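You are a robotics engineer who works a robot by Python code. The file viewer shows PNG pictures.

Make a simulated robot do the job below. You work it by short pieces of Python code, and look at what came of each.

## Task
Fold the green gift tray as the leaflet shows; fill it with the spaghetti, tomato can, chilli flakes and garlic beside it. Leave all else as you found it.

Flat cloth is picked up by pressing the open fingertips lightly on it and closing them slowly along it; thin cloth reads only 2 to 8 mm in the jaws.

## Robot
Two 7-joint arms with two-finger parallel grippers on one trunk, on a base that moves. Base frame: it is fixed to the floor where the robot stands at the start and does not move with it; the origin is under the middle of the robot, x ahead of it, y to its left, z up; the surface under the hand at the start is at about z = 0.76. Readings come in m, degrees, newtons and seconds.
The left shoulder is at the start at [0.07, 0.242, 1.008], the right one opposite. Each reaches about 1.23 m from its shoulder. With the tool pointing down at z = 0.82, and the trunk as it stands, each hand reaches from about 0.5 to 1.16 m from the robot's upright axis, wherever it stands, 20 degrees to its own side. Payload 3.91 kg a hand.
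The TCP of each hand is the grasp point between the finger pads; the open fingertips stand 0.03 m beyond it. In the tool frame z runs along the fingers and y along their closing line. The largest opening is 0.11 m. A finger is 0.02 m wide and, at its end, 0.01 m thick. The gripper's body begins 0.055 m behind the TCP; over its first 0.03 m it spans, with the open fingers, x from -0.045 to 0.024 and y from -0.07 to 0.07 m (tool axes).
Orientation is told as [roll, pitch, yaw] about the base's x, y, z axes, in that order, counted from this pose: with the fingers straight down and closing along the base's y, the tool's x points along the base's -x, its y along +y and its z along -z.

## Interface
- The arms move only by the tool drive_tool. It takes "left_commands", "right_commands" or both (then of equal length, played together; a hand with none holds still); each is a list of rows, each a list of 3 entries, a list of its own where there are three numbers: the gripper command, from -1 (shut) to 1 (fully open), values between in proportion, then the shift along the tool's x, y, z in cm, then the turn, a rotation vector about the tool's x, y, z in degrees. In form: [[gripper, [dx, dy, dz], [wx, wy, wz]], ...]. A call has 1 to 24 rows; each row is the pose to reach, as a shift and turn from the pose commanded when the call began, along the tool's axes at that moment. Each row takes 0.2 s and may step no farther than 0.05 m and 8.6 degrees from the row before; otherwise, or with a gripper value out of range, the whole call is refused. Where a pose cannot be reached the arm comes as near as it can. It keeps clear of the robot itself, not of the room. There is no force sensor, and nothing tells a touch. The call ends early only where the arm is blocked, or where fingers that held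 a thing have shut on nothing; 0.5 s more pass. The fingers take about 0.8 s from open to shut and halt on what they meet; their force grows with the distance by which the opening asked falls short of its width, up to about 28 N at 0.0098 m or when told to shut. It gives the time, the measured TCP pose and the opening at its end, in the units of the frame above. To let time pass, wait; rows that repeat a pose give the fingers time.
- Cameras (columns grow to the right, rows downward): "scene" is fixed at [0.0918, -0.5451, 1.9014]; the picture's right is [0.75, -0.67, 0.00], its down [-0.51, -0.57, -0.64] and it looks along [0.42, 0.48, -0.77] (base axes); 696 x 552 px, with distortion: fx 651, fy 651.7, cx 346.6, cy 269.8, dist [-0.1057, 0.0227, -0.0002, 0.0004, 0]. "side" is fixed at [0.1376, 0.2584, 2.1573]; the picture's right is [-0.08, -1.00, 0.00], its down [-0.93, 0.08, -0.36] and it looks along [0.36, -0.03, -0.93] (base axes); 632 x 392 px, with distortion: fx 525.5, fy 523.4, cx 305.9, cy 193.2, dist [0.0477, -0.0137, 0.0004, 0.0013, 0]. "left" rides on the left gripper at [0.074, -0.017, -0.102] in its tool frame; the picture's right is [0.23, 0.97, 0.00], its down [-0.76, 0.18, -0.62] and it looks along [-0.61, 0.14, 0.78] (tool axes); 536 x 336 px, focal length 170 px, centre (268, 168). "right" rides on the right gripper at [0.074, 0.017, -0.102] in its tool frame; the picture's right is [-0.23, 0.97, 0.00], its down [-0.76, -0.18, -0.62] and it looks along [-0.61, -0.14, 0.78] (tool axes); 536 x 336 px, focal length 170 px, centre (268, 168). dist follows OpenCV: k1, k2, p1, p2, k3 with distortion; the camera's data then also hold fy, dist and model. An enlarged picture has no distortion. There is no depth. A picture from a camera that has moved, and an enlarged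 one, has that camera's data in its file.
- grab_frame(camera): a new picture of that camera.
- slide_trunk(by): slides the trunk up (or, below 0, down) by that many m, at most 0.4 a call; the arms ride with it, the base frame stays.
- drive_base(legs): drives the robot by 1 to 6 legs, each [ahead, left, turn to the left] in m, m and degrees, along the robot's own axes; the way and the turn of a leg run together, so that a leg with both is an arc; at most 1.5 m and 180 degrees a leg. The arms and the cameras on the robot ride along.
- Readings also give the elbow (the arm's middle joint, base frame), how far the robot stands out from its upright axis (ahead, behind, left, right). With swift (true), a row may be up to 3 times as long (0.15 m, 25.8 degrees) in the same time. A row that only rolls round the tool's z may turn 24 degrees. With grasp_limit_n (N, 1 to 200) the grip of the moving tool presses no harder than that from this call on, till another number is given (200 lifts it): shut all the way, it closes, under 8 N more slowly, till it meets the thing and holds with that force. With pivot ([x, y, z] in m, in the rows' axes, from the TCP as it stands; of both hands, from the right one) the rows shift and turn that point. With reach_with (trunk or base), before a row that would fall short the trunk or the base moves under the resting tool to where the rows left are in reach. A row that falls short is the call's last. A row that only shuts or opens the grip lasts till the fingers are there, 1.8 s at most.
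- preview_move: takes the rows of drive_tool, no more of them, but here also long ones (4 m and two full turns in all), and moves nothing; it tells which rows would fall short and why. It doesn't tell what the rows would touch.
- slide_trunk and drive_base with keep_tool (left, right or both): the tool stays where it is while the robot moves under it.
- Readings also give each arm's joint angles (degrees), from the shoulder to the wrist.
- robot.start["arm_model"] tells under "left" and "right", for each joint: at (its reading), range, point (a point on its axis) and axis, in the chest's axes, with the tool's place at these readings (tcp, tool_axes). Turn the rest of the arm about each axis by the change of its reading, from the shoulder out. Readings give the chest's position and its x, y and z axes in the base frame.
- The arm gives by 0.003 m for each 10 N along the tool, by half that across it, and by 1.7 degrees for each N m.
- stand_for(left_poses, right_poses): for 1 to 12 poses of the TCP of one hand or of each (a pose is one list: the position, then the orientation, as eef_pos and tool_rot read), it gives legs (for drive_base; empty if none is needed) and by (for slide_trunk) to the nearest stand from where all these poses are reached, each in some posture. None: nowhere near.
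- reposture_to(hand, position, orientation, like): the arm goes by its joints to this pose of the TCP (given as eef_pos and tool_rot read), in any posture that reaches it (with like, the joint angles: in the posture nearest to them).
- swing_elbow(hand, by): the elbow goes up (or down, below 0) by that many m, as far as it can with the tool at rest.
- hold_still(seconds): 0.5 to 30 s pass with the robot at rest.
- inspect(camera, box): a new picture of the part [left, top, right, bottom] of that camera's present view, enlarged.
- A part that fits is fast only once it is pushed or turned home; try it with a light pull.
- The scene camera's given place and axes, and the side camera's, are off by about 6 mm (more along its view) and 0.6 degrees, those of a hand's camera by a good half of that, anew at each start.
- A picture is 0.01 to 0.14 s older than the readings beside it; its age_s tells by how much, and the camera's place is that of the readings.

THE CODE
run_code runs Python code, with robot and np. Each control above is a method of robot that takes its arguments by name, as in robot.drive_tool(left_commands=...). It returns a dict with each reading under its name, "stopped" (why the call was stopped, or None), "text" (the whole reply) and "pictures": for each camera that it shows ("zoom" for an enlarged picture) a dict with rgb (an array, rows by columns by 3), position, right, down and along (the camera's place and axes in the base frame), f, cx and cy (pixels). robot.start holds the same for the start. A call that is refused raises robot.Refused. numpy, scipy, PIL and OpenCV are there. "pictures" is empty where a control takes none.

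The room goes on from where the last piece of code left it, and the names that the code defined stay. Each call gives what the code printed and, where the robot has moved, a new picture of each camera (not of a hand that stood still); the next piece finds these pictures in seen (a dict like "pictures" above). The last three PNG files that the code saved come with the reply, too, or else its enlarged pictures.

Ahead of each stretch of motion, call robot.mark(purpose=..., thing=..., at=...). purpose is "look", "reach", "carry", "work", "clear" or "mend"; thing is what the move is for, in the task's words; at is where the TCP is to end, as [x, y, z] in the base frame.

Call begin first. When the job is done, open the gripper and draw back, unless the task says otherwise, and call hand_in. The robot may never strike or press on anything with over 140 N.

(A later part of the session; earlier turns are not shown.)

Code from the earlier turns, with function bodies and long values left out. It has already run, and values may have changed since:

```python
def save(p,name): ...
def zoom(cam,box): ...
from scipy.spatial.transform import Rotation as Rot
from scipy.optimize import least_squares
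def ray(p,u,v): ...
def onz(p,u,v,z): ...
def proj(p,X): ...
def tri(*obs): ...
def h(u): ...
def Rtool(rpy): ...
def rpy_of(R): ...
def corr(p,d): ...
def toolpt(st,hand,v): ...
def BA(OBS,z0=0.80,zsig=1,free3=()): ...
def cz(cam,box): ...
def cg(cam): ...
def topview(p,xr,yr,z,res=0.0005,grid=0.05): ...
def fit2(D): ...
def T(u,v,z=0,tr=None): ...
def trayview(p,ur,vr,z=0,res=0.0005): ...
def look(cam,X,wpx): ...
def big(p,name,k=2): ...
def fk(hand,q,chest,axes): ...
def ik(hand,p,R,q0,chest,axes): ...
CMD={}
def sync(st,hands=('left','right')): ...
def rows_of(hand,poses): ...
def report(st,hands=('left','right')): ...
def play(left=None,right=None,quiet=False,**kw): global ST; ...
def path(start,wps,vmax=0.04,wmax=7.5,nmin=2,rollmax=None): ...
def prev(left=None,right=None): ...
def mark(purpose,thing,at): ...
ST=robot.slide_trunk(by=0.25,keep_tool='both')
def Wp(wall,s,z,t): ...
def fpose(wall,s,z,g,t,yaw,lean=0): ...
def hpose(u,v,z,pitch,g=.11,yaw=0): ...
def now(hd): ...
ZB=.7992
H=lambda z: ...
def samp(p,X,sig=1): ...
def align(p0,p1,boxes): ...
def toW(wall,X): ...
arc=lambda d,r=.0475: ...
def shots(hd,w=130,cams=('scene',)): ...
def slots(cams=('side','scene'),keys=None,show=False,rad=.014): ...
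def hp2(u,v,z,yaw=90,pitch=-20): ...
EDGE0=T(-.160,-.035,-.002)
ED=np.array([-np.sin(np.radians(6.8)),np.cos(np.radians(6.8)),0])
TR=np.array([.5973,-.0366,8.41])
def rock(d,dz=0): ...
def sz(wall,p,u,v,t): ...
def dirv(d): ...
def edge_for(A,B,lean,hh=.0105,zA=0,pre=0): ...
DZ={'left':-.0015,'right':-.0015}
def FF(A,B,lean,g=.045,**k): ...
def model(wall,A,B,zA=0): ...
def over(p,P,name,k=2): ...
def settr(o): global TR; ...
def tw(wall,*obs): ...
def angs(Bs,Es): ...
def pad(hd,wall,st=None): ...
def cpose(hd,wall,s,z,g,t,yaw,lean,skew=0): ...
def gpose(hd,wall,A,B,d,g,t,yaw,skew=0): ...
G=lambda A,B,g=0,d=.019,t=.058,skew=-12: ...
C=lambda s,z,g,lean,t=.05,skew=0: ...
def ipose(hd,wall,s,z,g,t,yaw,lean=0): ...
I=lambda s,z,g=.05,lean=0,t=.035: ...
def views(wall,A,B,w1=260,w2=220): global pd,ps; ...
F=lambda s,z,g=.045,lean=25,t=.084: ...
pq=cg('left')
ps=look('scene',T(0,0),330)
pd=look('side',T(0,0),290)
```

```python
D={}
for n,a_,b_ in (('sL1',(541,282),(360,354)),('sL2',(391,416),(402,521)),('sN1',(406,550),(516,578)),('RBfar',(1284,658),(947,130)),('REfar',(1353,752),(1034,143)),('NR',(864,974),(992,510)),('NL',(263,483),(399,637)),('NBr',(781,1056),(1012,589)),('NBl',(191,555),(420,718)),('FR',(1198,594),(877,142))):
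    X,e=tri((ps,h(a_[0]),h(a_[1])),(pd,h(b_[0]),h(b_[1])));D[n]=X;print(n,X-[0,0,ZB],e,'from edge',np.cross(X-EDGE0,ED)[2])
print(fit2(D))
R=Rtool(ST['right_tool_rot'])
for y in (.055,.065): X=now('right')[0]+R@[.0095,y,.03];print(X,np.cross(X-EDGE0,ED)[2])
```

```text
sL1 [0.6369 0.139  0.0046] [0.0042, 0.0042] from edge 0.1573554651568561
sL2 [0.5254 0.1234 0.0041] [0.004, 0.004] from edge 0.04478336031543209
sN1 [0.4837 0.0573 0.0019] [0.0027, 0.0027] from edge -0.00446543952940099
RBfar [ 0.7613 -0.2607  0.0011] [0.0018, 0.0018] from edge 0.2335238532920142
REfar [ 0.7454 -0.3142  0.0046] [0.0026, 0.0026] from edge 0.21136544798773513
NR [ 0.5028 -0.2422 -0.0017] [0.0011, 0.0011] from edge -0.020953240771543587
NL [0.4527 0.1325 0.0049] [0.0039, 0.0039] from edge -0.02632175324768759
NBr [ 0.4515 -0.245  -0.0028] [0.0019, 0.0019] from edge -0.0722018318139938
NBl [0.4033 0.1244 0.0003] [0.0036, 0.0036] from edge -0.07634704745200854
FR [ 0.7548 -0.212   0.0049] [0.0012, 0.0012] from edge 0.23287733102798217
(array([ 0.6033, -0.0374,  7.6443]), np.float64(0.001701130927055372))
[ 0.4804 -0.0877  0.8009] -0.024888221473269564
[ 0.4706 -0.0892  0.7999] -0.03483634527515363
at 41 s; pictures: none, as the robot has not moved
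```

```python
MP={'sL1':(.055,.17),'sL2':(-.055,.17),'sN1':(-.105,.11),'RBfar':(.1225,-.24),'REfar':(.102,-.291),'NR':(-.125,-.19),'NL':(-.125,.19),'FR':(.125,-.19),'sN3':(-.105,-.11),'sR1':(.055,-.17),'sN2':(-.105,0),'LBfar':(.1225,.24),'LEfar':(.102,.291),'LEnear':(-.102,.291),'FL':(.125,.19),'tab':(.043,.2945)}
def fitpose(obs,roll=False):
    def W(x,k):
        X=T(*MP[k],.0005,tr=x[:3]); 
        if roll: X=X+[0,0,x[4]*MP[k][1]*.01745]
        return EDGE0+Rot.from_rotvec(-ED*np.radians(x[3])).as_matrix()@(X-EDGE0)
    s=least_squares(lambda x:np.concatenate([proj(p,W(x,k))[0]-[h(u),h(v)] for p,k,u,v in obs]),np.r_[TR,0,0][:5 if roll else 4],x_scale=[.001,.001,.1,.1,.1][:5 if roll else 4])
    print(s.x,np.round(s.fun,1))
A_=[(ps,k,*u) for k,u in (('sL1',(541,282)),('sL2',(391,416)),('sN1',(406,550)),('RBfar',(1284,658)),('REfar',(1353,752)),('NR',(864,974)),('NL',(263,483)),('sN3',(752,828)),('LBfar',(532,138)),('LEfar',(436,112)),('LEnear',(160,347)))]
B_=[(pd,k,*u) for k,u in (('sL1',(360,354)),('sL2',(402,521)),('sN1',(516,578)),('RBfar',(947,130)),('REfar',(1034,143)),('NR',(992,510)),('NL',(399,637)),('sR1',(877,246)),('sN2',(689,542)),('LBfar',(229,277)),('LEnear',(226,636)))]
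C_=[(pq,k,*u) for k,u in (('sL1',(334,160)),('LEfar',(529,352)),('tab',(579,243)),('FL',(364,301)))]
for o_ in (A_,B_,C_): fitpose(o_)
for c in ('scene','side','left','right'):
    p=robot.grab_frame(camera=c)['pictures'][c];print(c,p['age_s'])
big(look('scene',T(0,0),330),'a')
```

```text
[ 0.604  -0.0389  6.5452  3.2545] [-0.3  0.  -0.1  0.2 -0.3 -0.2  0.2 -0.6  0.8  0.6 -0.4 -0.4 -0.4  0.6  0.1 -0.1 -0.4 -0.2  0.7  0.5  0.  -0.6]
[ 0.6009 -0.0363  8.2882  4.1286] [ 0.5 -0.2  0.  -0.1  0.1  0.4  0.7 -0.1 -0.7  0.1  0.  -0.6 -0.9  0.5 -0.4  0.4 -0.1 -0.3  0.4 -0.4  0.4  0.1]
[ 0.6014 -0.0371  8.1109  4.6407] [ 0.2 -0.3 -0.4  0.3 -0.1 -0.2  0.3  0.3]
scene 0.112
side 0.135
left 0.132
right 0.11
at 41 s; pictures: a.png
```

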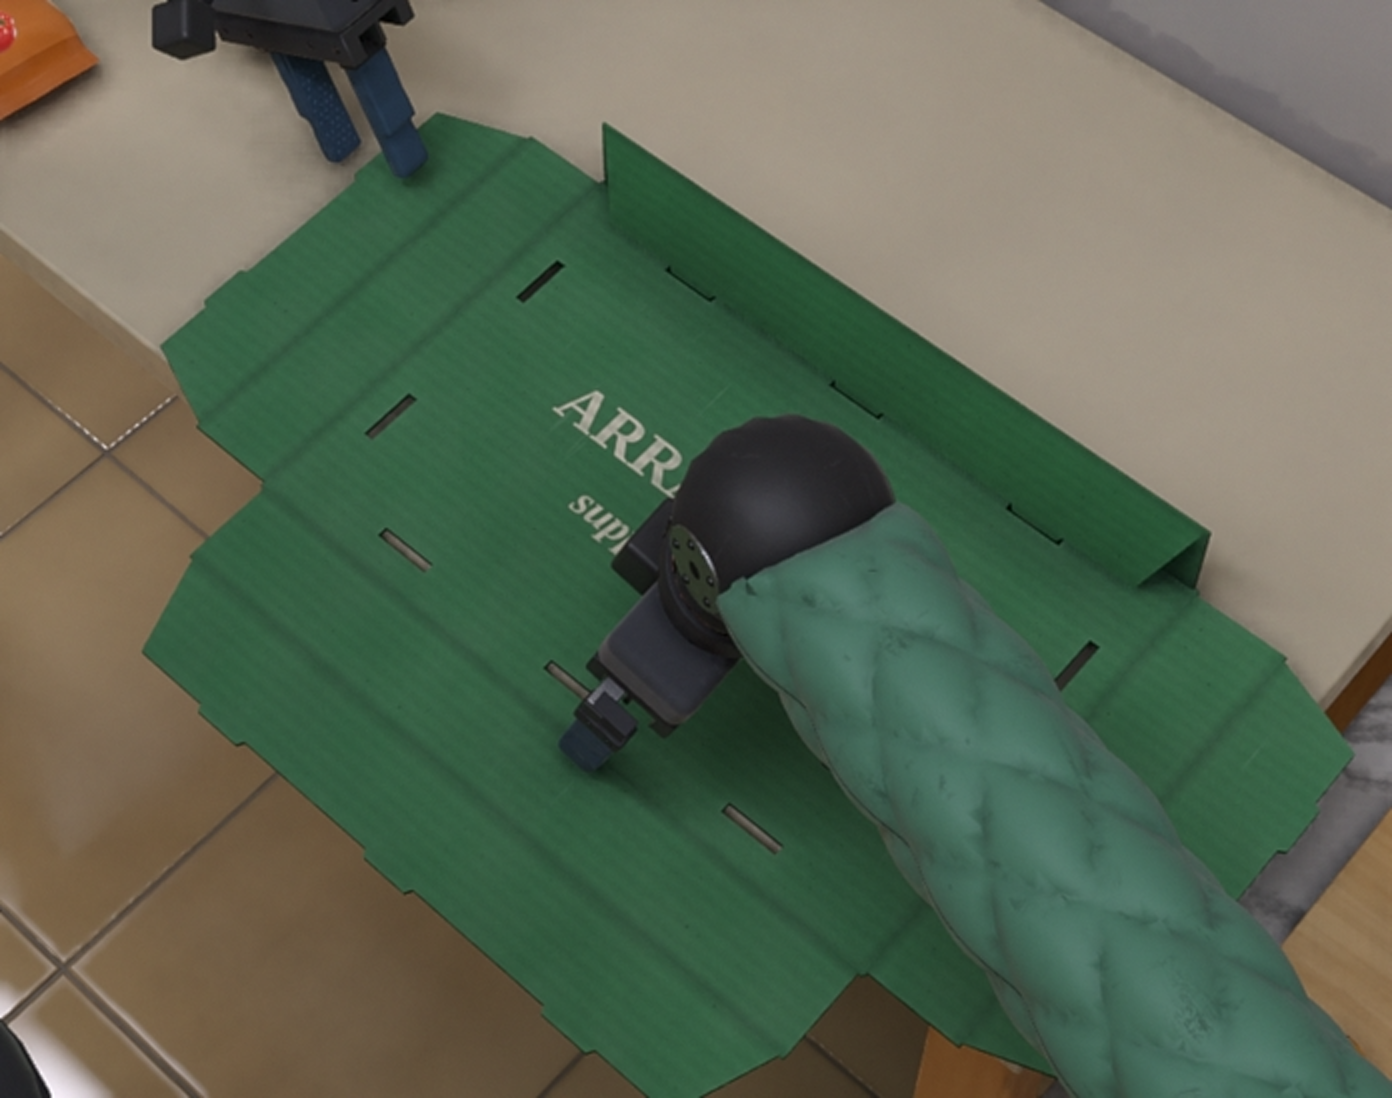

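```python
ST=robot.hold_still(seconds=.5);report(ST)
ps=look('scene',T(0,0),330);big(ps,'a');pd=look('side',T(0,0),290);big(pd,'b');big(cg('right'),'c')
```

```text
left pos [0.624  0.2694 0.8411] err mm [-1.5  1.5  1.7] rot [-24.9, 0.3, 10.2] rerr [ 0.   0.3 -0.2] gap 0.0449 elb [0.24 0.69 1.  ] q [ 28.  58. -44. 119.  74. -73.  56.]
right pos [ 0.5335 -0.0819  0.8356] err mm [-0.4  1.3  6.2] rot [-5.9, -19.7, 100.6] rerr [-0.1  0.5  0.2] gap 0.1092 elb [ 0.39 -0.63  1.06] q [ 59.  50. -86. 129.  63. -66. -21.]
t 41.3 stopped None
at 41 s; pictures: scene, side, a.png, b.png, c.png
```

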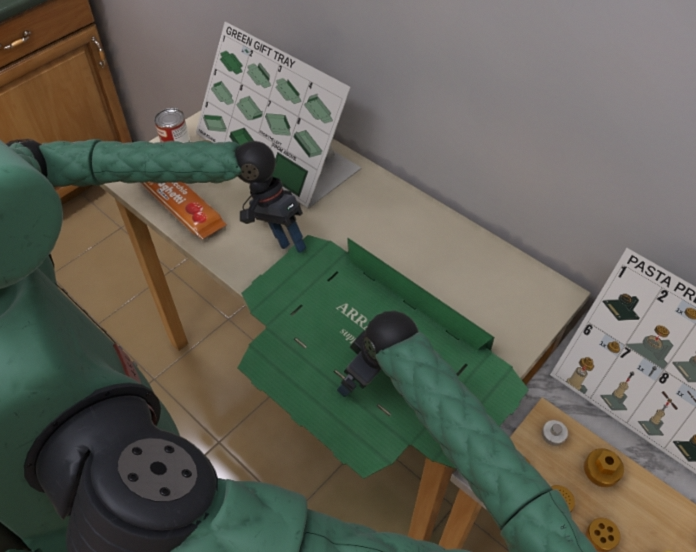

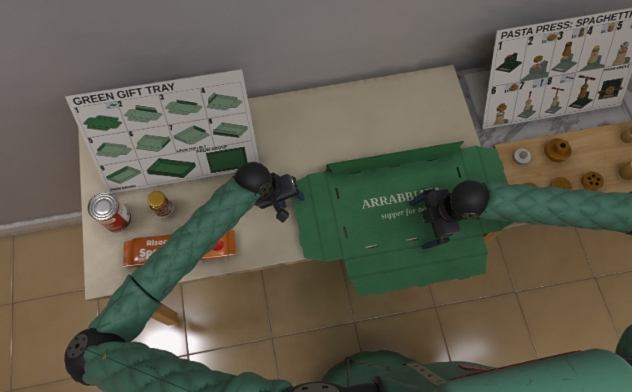

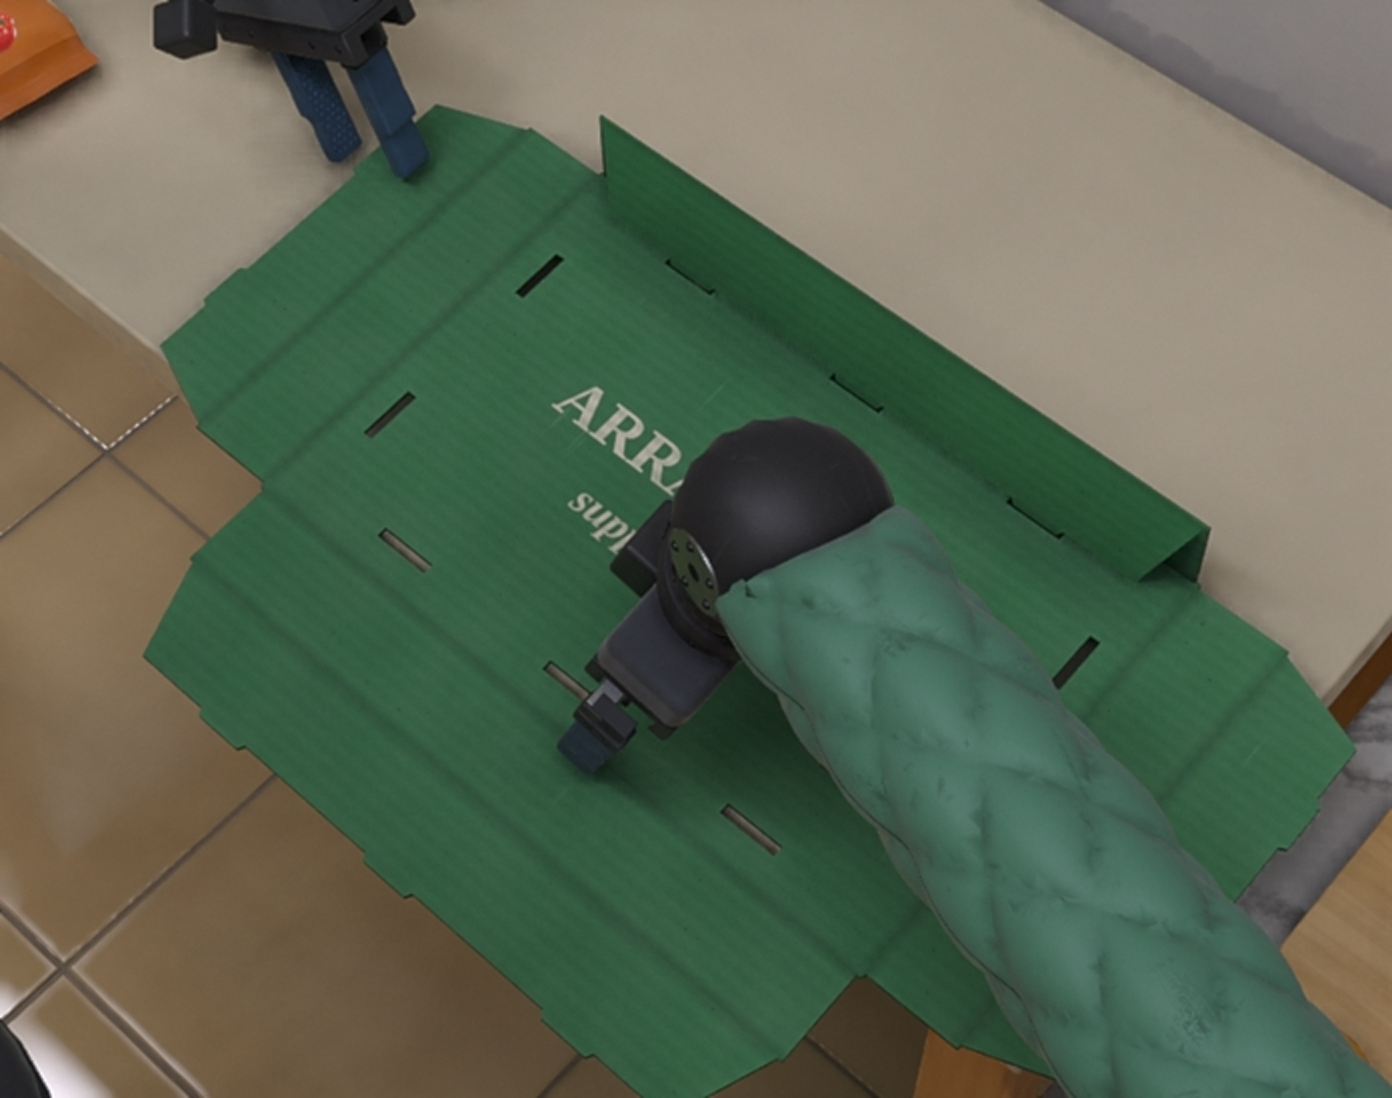

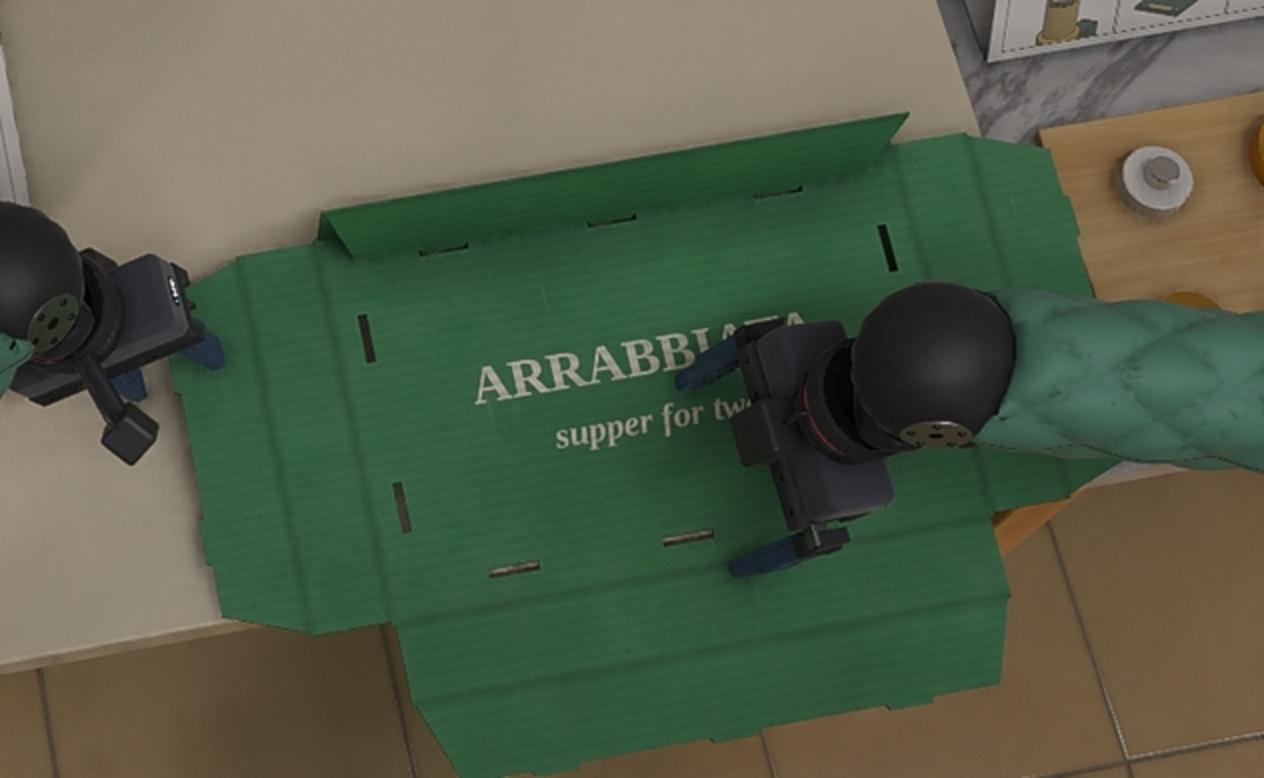

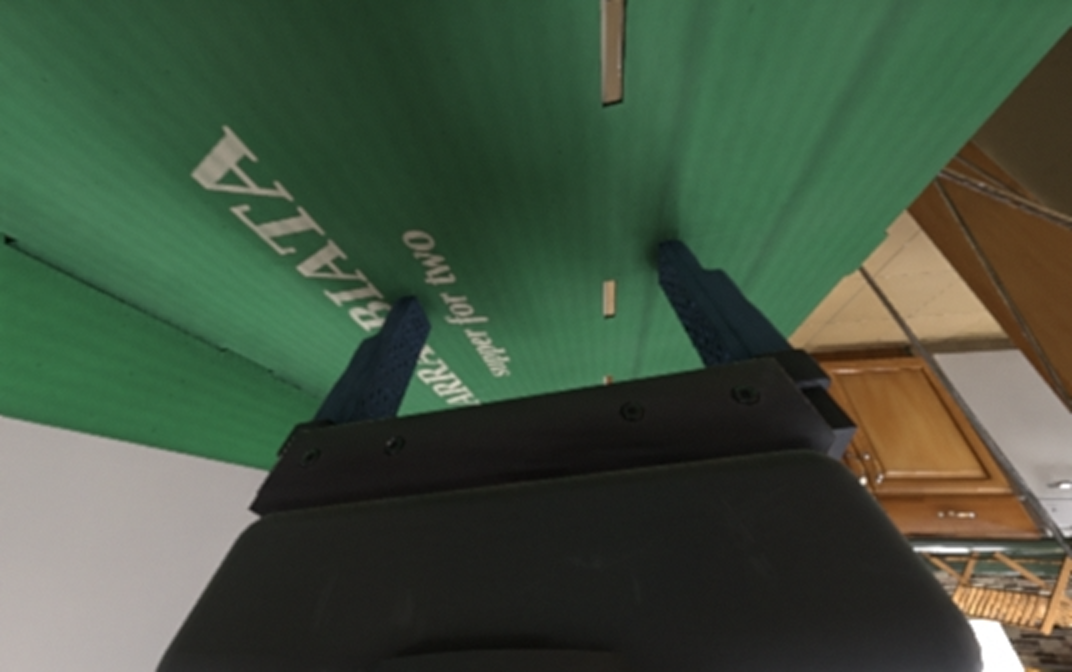

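```python
A_=[(ps,k,*u) for k,u in (('sL1',(539,276)),('sL2',(390,414)),('sN1',(405,550)),('RBfar',(1287,652)),('REfar',(1356,747)),('NR',(862,976)),('NL',(262,484)),('sN3',(751,829)),('LBfar',(531,128)),('LEfar',(435,104)),('LEnear',(160,346)))]
B_=[(pd,k,*u) for k,u in (('sL1',(367,338)),('sL2',(402,507)),('sN1',(515,569)),('RBfar',(966,133)),('REfar',(1049,150)),('NR',(993,512)),('NL',(395,623)),('sR1',(888,248)),('sN2',(689,538)),('LBfar',(237,257)),('LEnear',(222,616)))]
for o_ in (A_,B_,A_+B_): fitpose(o_)
big(cg('left'),'a')
```

```text
[ 0.6035 -0.039   6.4267  5.3961] [ 0.3 -0.   0.   0.4 -0.2 -0.  -0.2 -0.8  0.3  0.5 -0.3 -0.3 -0.   0.5 -0.1 -0.  -0.3  0.1  0.7  0.1 -0.1 -0.3]
[ 0.6042 -0.0399  6.3864  5.1482] [ 0.3  0.1  0.3 -0.1 -0.2 -0.2 -0.7 -0.2 -0.3 -0.5  0.1  1.3 -0.7  0.4 -0.3 -0.  -0.3 -0.5  0.9 -0.3  0.8  0.1]
[ 0.6037 -0.0393  6.4116  5.4934] [ 0.6 -0.1  0.3  0.4  0.1  0.1  0.2 -0.8  0.7  0.6  0.  -0.1  0.3  0.6  0.2  0.2 -0.  -0.   1.  -0.   0.3 -0.2 -0.1  0.4 -0.1  0.4 -0.6  0.3 -0.8 -0.2 -0.3
 -0.5 -0.3  1.7 -1.1  0.9 -0.5  0.1 -0.6 -0.   0.5 -0.2  0.5  0.7]
at 41 s; pictures: a.png
```

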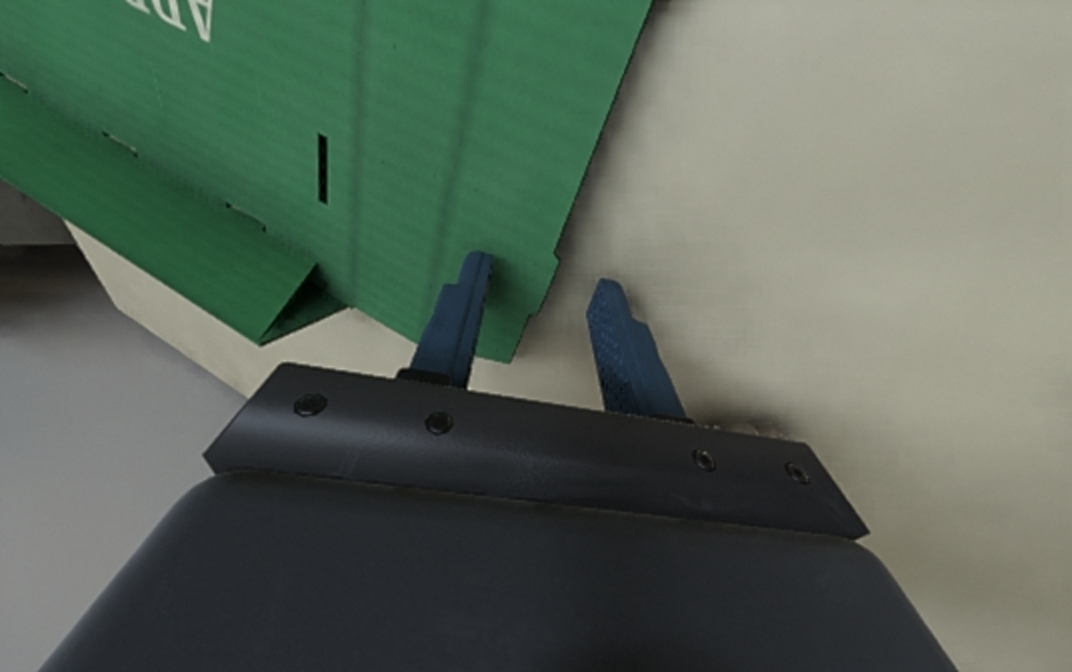

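```python
TR=np.array([.6037,-.0393,6.41])
def lift_pts(ths,lean=25,h0=.0105,h1=.031):
    out=[]
    for th in ths:
        hh=h0+(h1-h0)*np.clip((th-24)/32,0,1)
        E=np.array([0,-.0005])+.1005*dirv(th)+.00125*dirv(th-90)
        out.append(E-hh*dirv(90-lean))
    return out
L=[F(.107,.0035,t=.075),F(.099,.0035,t=.083),F(.0935,.0035)]+[F(s-.001,z+DZ['left']) for s,z in lift_pts([13,19,26,34,43,52,59])]
R_=[rock(x) for x in (6.1,6.1,6.1,5.4,4,2.4,.8,-.5,-1)]
mark('work','green gift tray',L[-1][0])
play(L,R_)
settr(slots());views('left',56,6,200,180);pad('left','left')
```

```text
left pos [0.6619 0.1902 0.8931] err mm [-0.6  0.5  2.3] rot [-24.7, 0.2, 6.5] rerr [0.3 0.2 0.1] gap 0.0459 elb [0.32 0.63 0.98] q [ 38.  49. -47. 117.  74. -81.  59.]
right pos [ 0.5368 -0.082   0.8339] err mm [-0.9  0.7  8.3] rot [0.2, -19.7, 98.1] rerr [-0.2 -0.9 -0.2] gap 0.1092 elb [ 0.4  -0.63  1.07] q [ 59.  49. -86. 126.  70. -68. -22.]
t 43.8 stopped None
side ['sN1', 'sN2', 'sL1', 'sL2'] (array([ 0.604 , -0.0434,  5.4216]), np.float64(0.0007447462366471716))
scene ['sN1', 'sN3', 'sL1', 'sL2'] (array([ 0.6031, -0.0433,  5.3402]), np.float64(0.00022123481043578863))
TR [ 0.6036 -0.0433  5.3809]
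pad edges [array([0.0443, 0.0564, 0.08  ]), array([0.0026, 0.0756, 0.0809])]
at 44 s; pictures: scene, right, left, side, a.png, b.png
```

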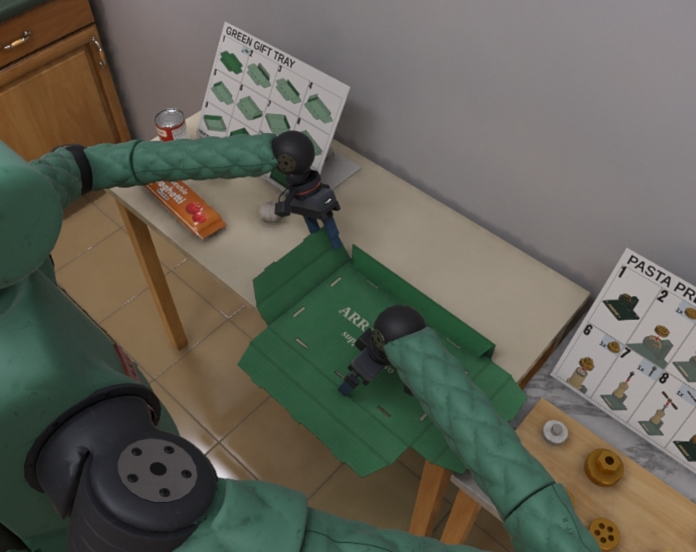

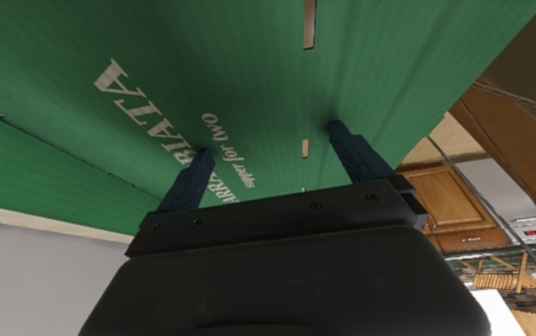

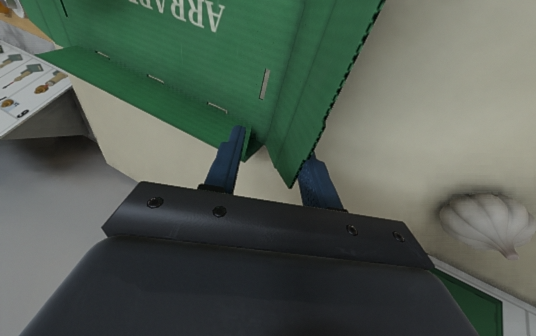

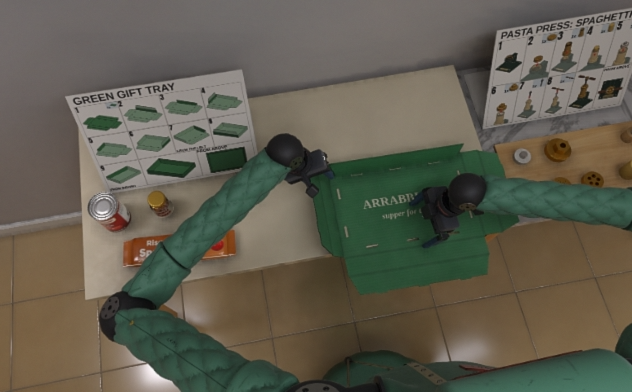

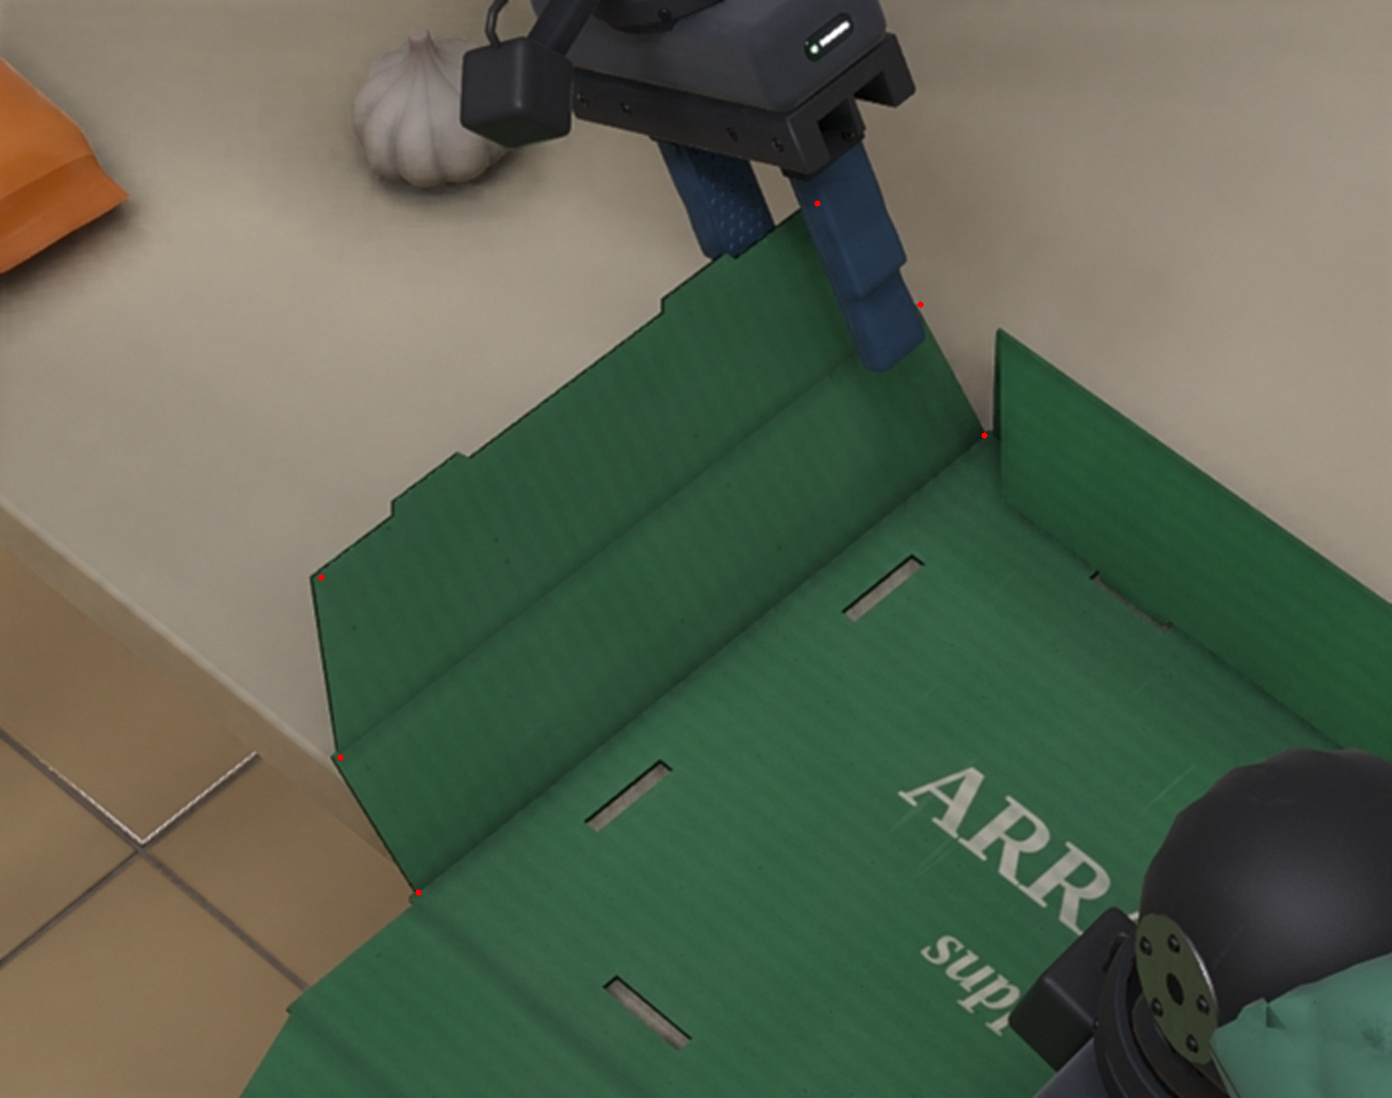

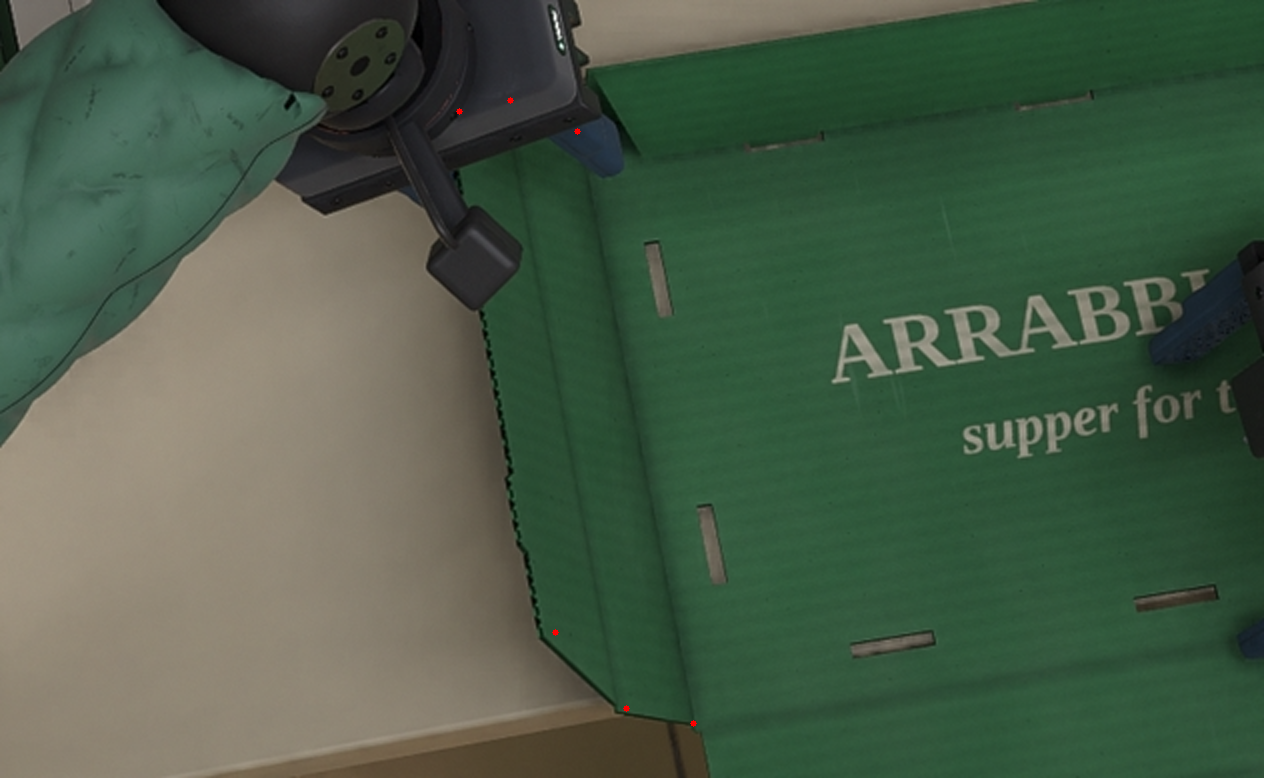

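```python
def prebend(hd,wall,t,yaw,A0=56,B0=7,A1=44,B1=94):
    G=lambda A,B: gpose(hd,wall,A,B,.019,0,t,yaw)
    L1=path(CMD[hd],[G(A0,B0)],nmin=3); L1=[(p,R,g) for (p,R,_),g in zip(L1,np.linspace(CMD[hd][2],0,len(L1)+1)[1:])]+[G(A0,B0+1)]
    n=int(np.ceil((A1+B1-A0-B0)/8.3-1.9)); w=np.cumsum([.5,.9]+[1]*n+[.5]);w/=w[-1]
    return L1+[G(A0+(A1-A0)*x,B0+1+(B1-B0-1)*x) for x in w]
def letgo(hd,I):
    p,R,_=CMD[hd]
    L=[(p+R@[0,0,-.001],R,.02)]
    return L+path(L[-1],[I(.017,.060,.035,-39),I(.048,.086,.048,-18)])
L=prebend('left','left',.05,0);prev(L)
mark('work','green gift tray',L[-1][0]);play(L)
settr(slots());ps=look('scene',Wp('left',.0,.05,0),200);over(ps,model('left',44,94),'c')
I=lambda s,z,g=.05,lean=0,t=.02: ipose('left','left',s,z,g,t,0,lean)
L=letgo('left',lambda s,z,g,lean:I(s,z,g,lean,t=.048 if z<.07 else .032))
mark('work','green gift tray',L[-1][0]);play(L)
settr(slots());views('left',26,44,200,180)
```

```text
every row is in reach
left pos [0.637  0.1523 0.8714] err mm [1.5 1.8 6.2] rot [48.8, -0.1, 6.8] rerr [ 0.8 -0.   1.4] gap 0.0028 elb [0.56 0.46 1.2 ] q [  85.   28. -113.  108.   77. -116.   91.]
t 47.2 stopped None
side ['sN1', 'sN2'] (array([ 0.5977, -0.0429,  8.201 ]), np.float64(2.6472956857481744e-06))
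TR [ 0.5977 -0.0429  8.201 ]
left pos [0.5912 0.2101 0.922 ] err mm [-2.3 -0.5  2.9] rot [18.0, -0.2, 8.1] rerr [ 0.  -0.2 -0.1] gap 0.048 elb [0.47 0.61 1.27] q [  94.   46. -113.  125.   79.  -90.   88.]
t 49.1 stopped None
side ['sN1', 'sN2', 'sL2'] (array([ 0.5982, -0.0422,  8.5401]), np.float64(0.0006170942624834641))
scene ['sN1', 'sN3', 'sL1', 'sL2'] (array([ 0.5975, -0.0419,  8.5263]), np.float64(0.00023408295544855018))
TR [ 0.5978 -0.042   8.5332]
at 49 s; pictures: scene, left, side, c.png, a.png, b.png
```

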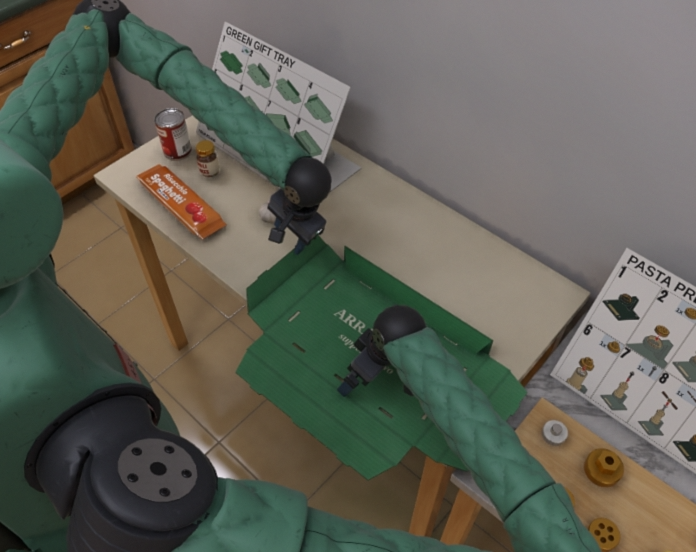

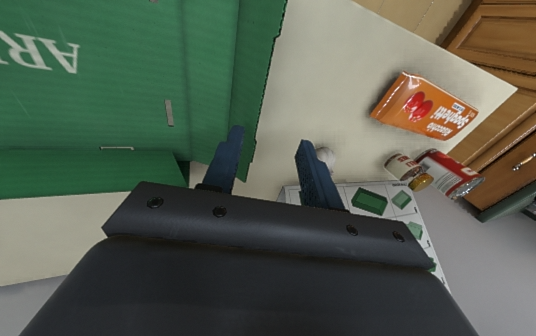

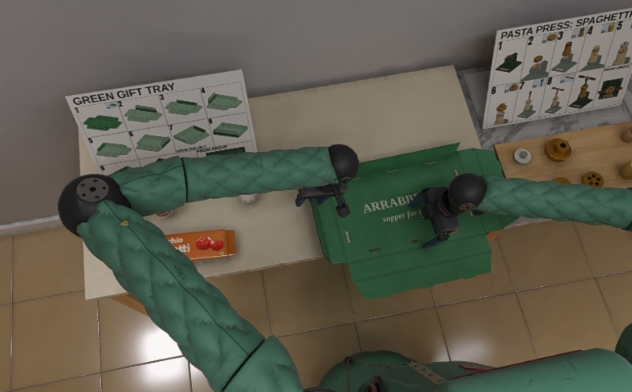

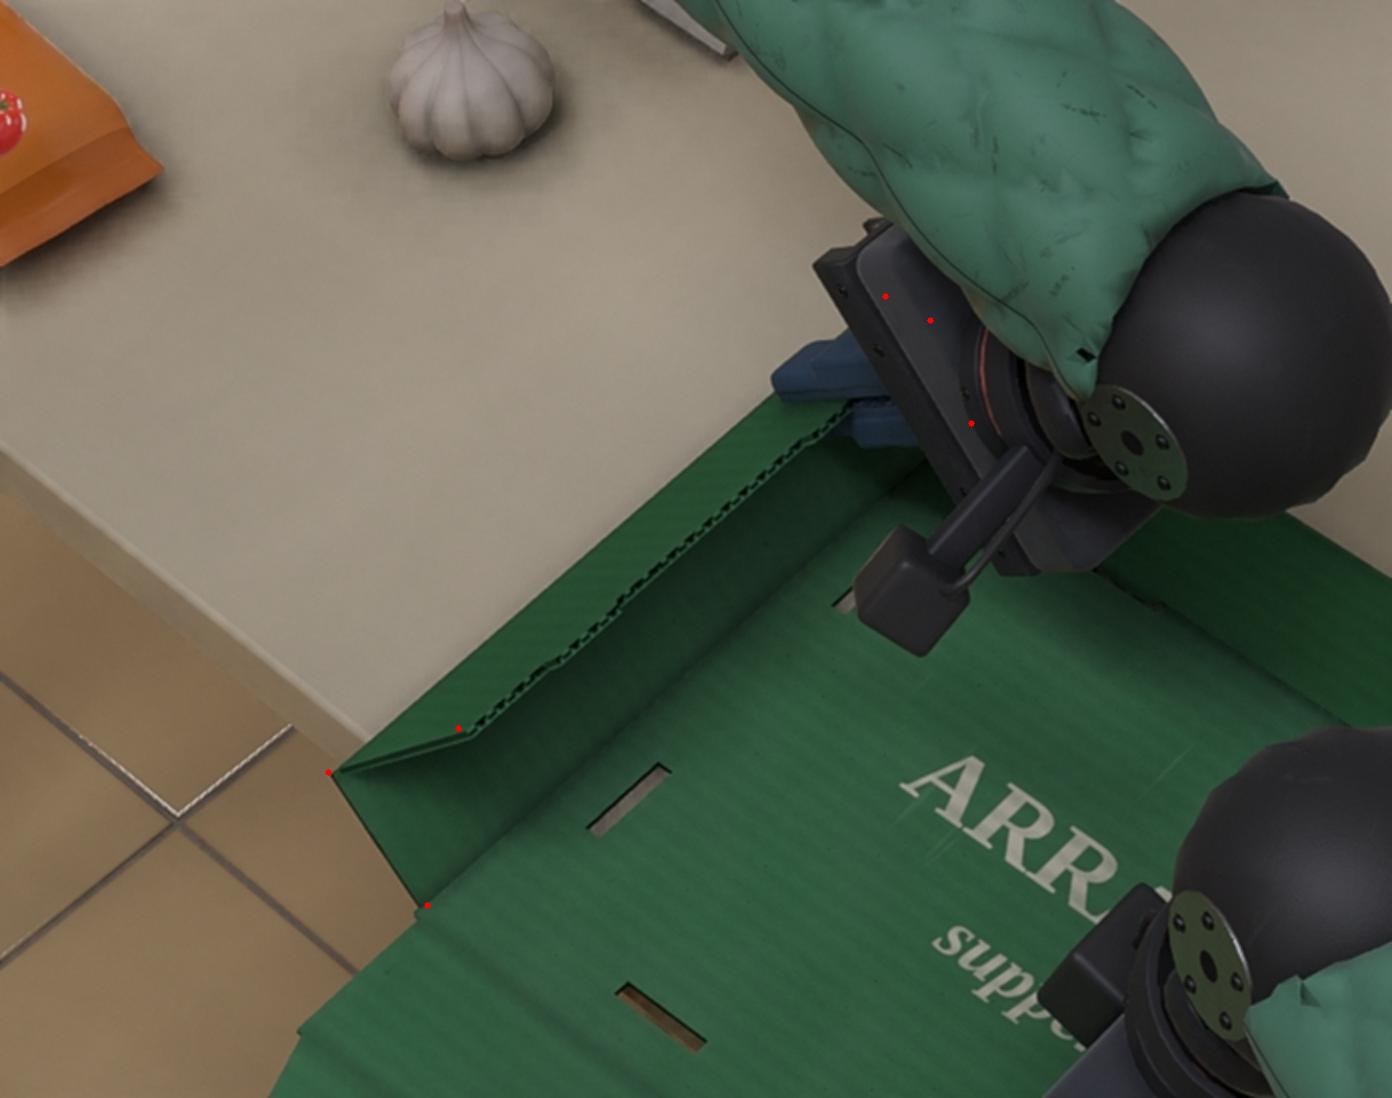

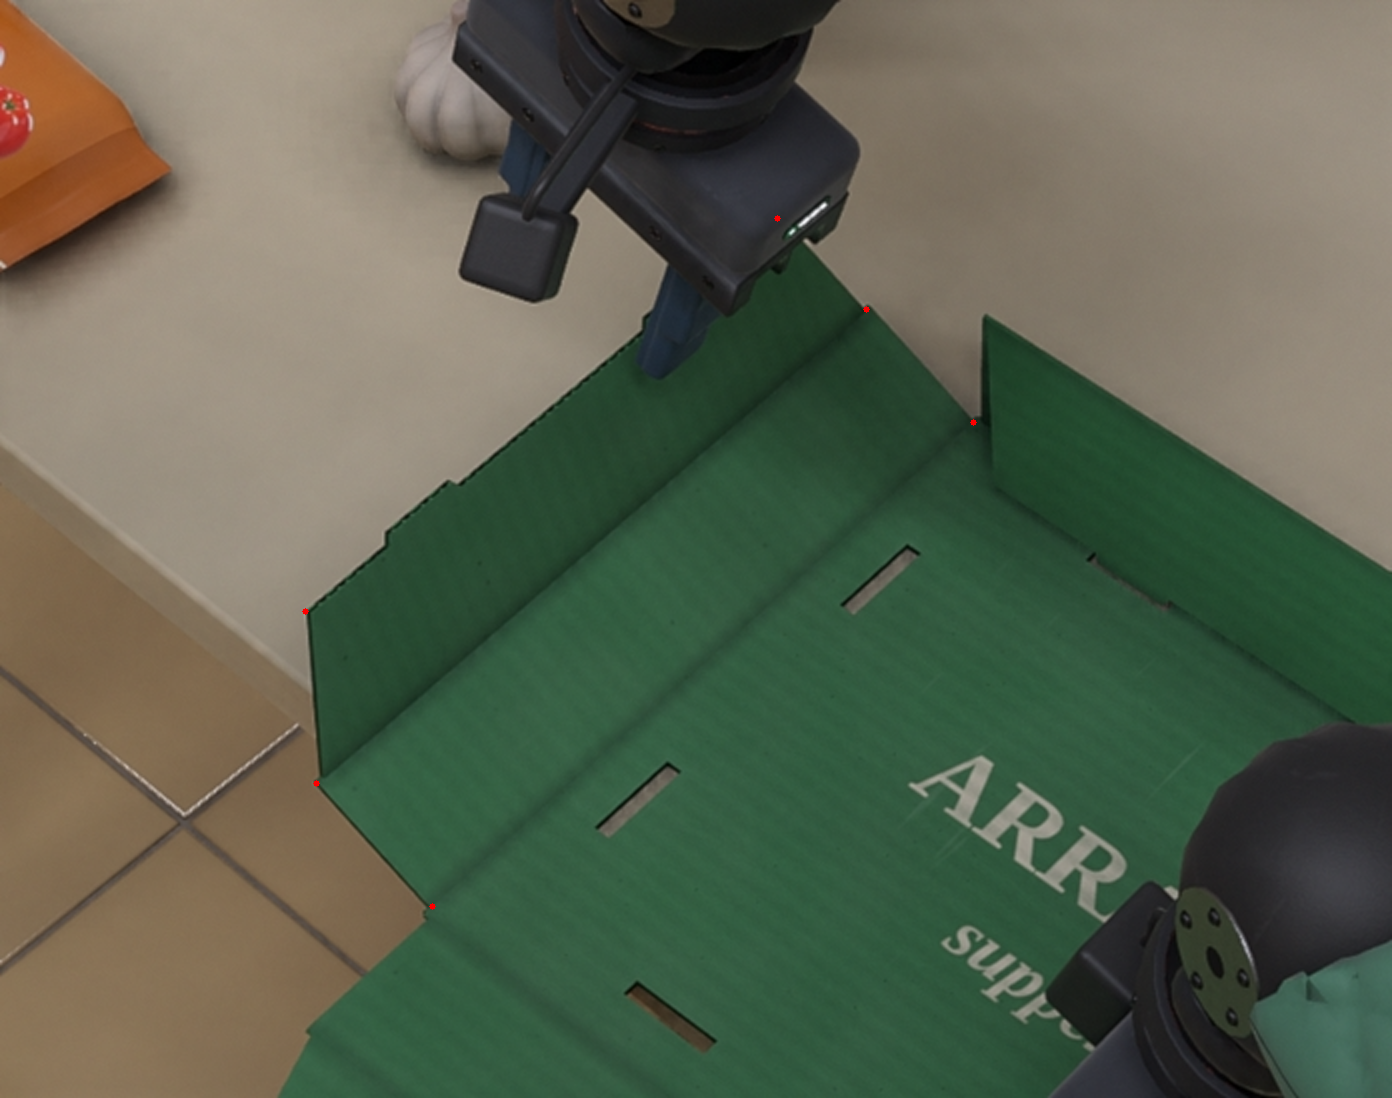

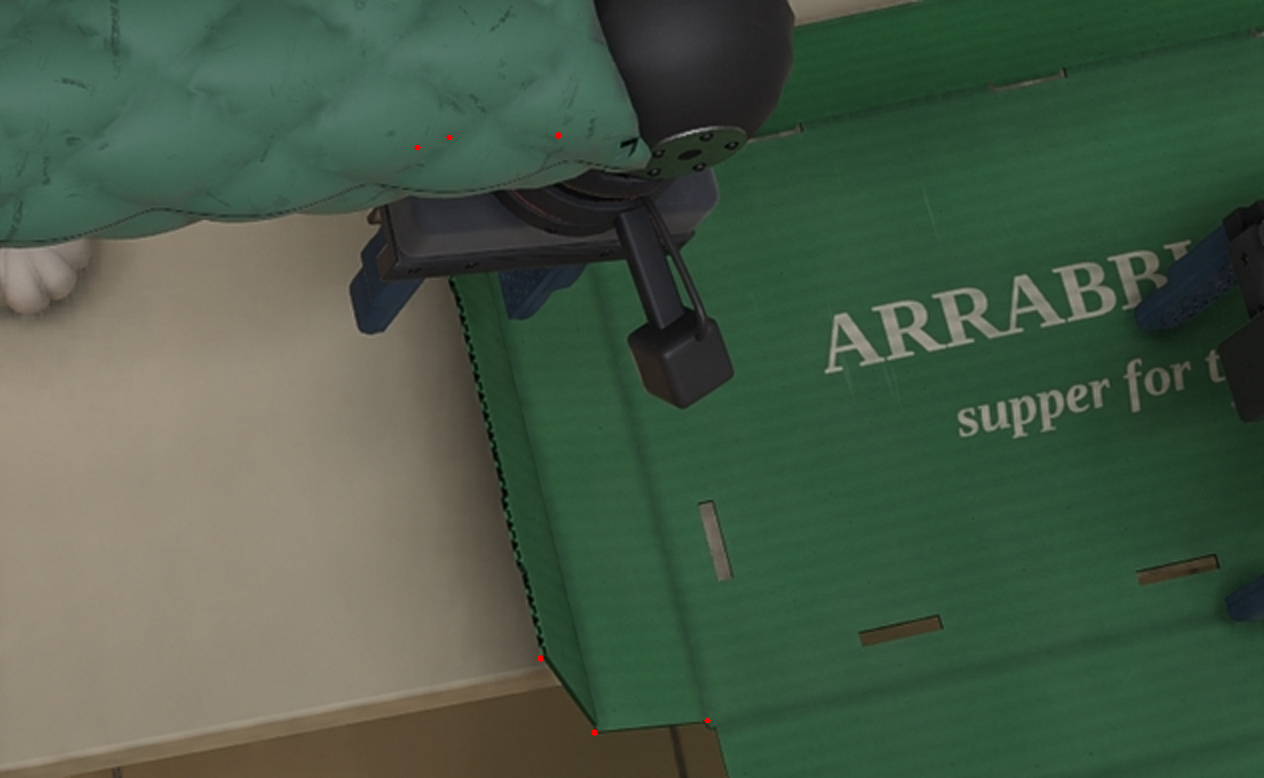

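```python
def roll_in(hd,I):
    return path(CMD[hd],[I(.077,.081,lean=-7),I(.080,.066,lean=-2),I(.074,.058)],vmax=.03)+[I(.061,.061),I(.046,.065),I(.031,.067),I(.017,.066),I(.004,.063),I(-.007,.057),I(-.015,.049),I(-.021,.040,.048),I(-.025,.032,.042),I(-.026,.025,.036),I(-.024,.019,.031),I(-.021,.015,.027)]
I=lambda s,z,g=.05,lean=0,t=.01: ipose('left','left',s,z,g,t,0,lean)
L=roll_in('left',I)
mark('work','green gift tray',L[-1][0]);play(L)
settr(slots());views('left',85,148,200,180);pad('left','left');big(cg('left'),'c')
```

```text
left pos [0.5802 0.1393 0.8454] err mm [-0.4 -0.6  3.2] rot [-0.4, -0.2, 8.6] rerr [-0.4 -0.3  0.1] gap 0.0276 elb [0.47 0.6  1.21] q [  84.   45. -111.  124.   72.  -72.   91.]
t 52.8 stopped None
side ['sN1', 'sN2'] (array([ 0.5983, -0.0422,  8.4833]), np.float64(0.0003977718668808361))
scene ['sN1', 'sN3'] (array([ 0.5977, -0.0419,  8.4998]), np.float64(8.229664646886015e-05))
TR [ 0.598  -0.0421  8.4916]
pad edges [array([0.0052, 0.0155, 0.009 ]), array([-0.0224,  0.0157,  0.009 ])]
at 53 s; pictures: scene, left, side, a.png, b.png, c.png
```

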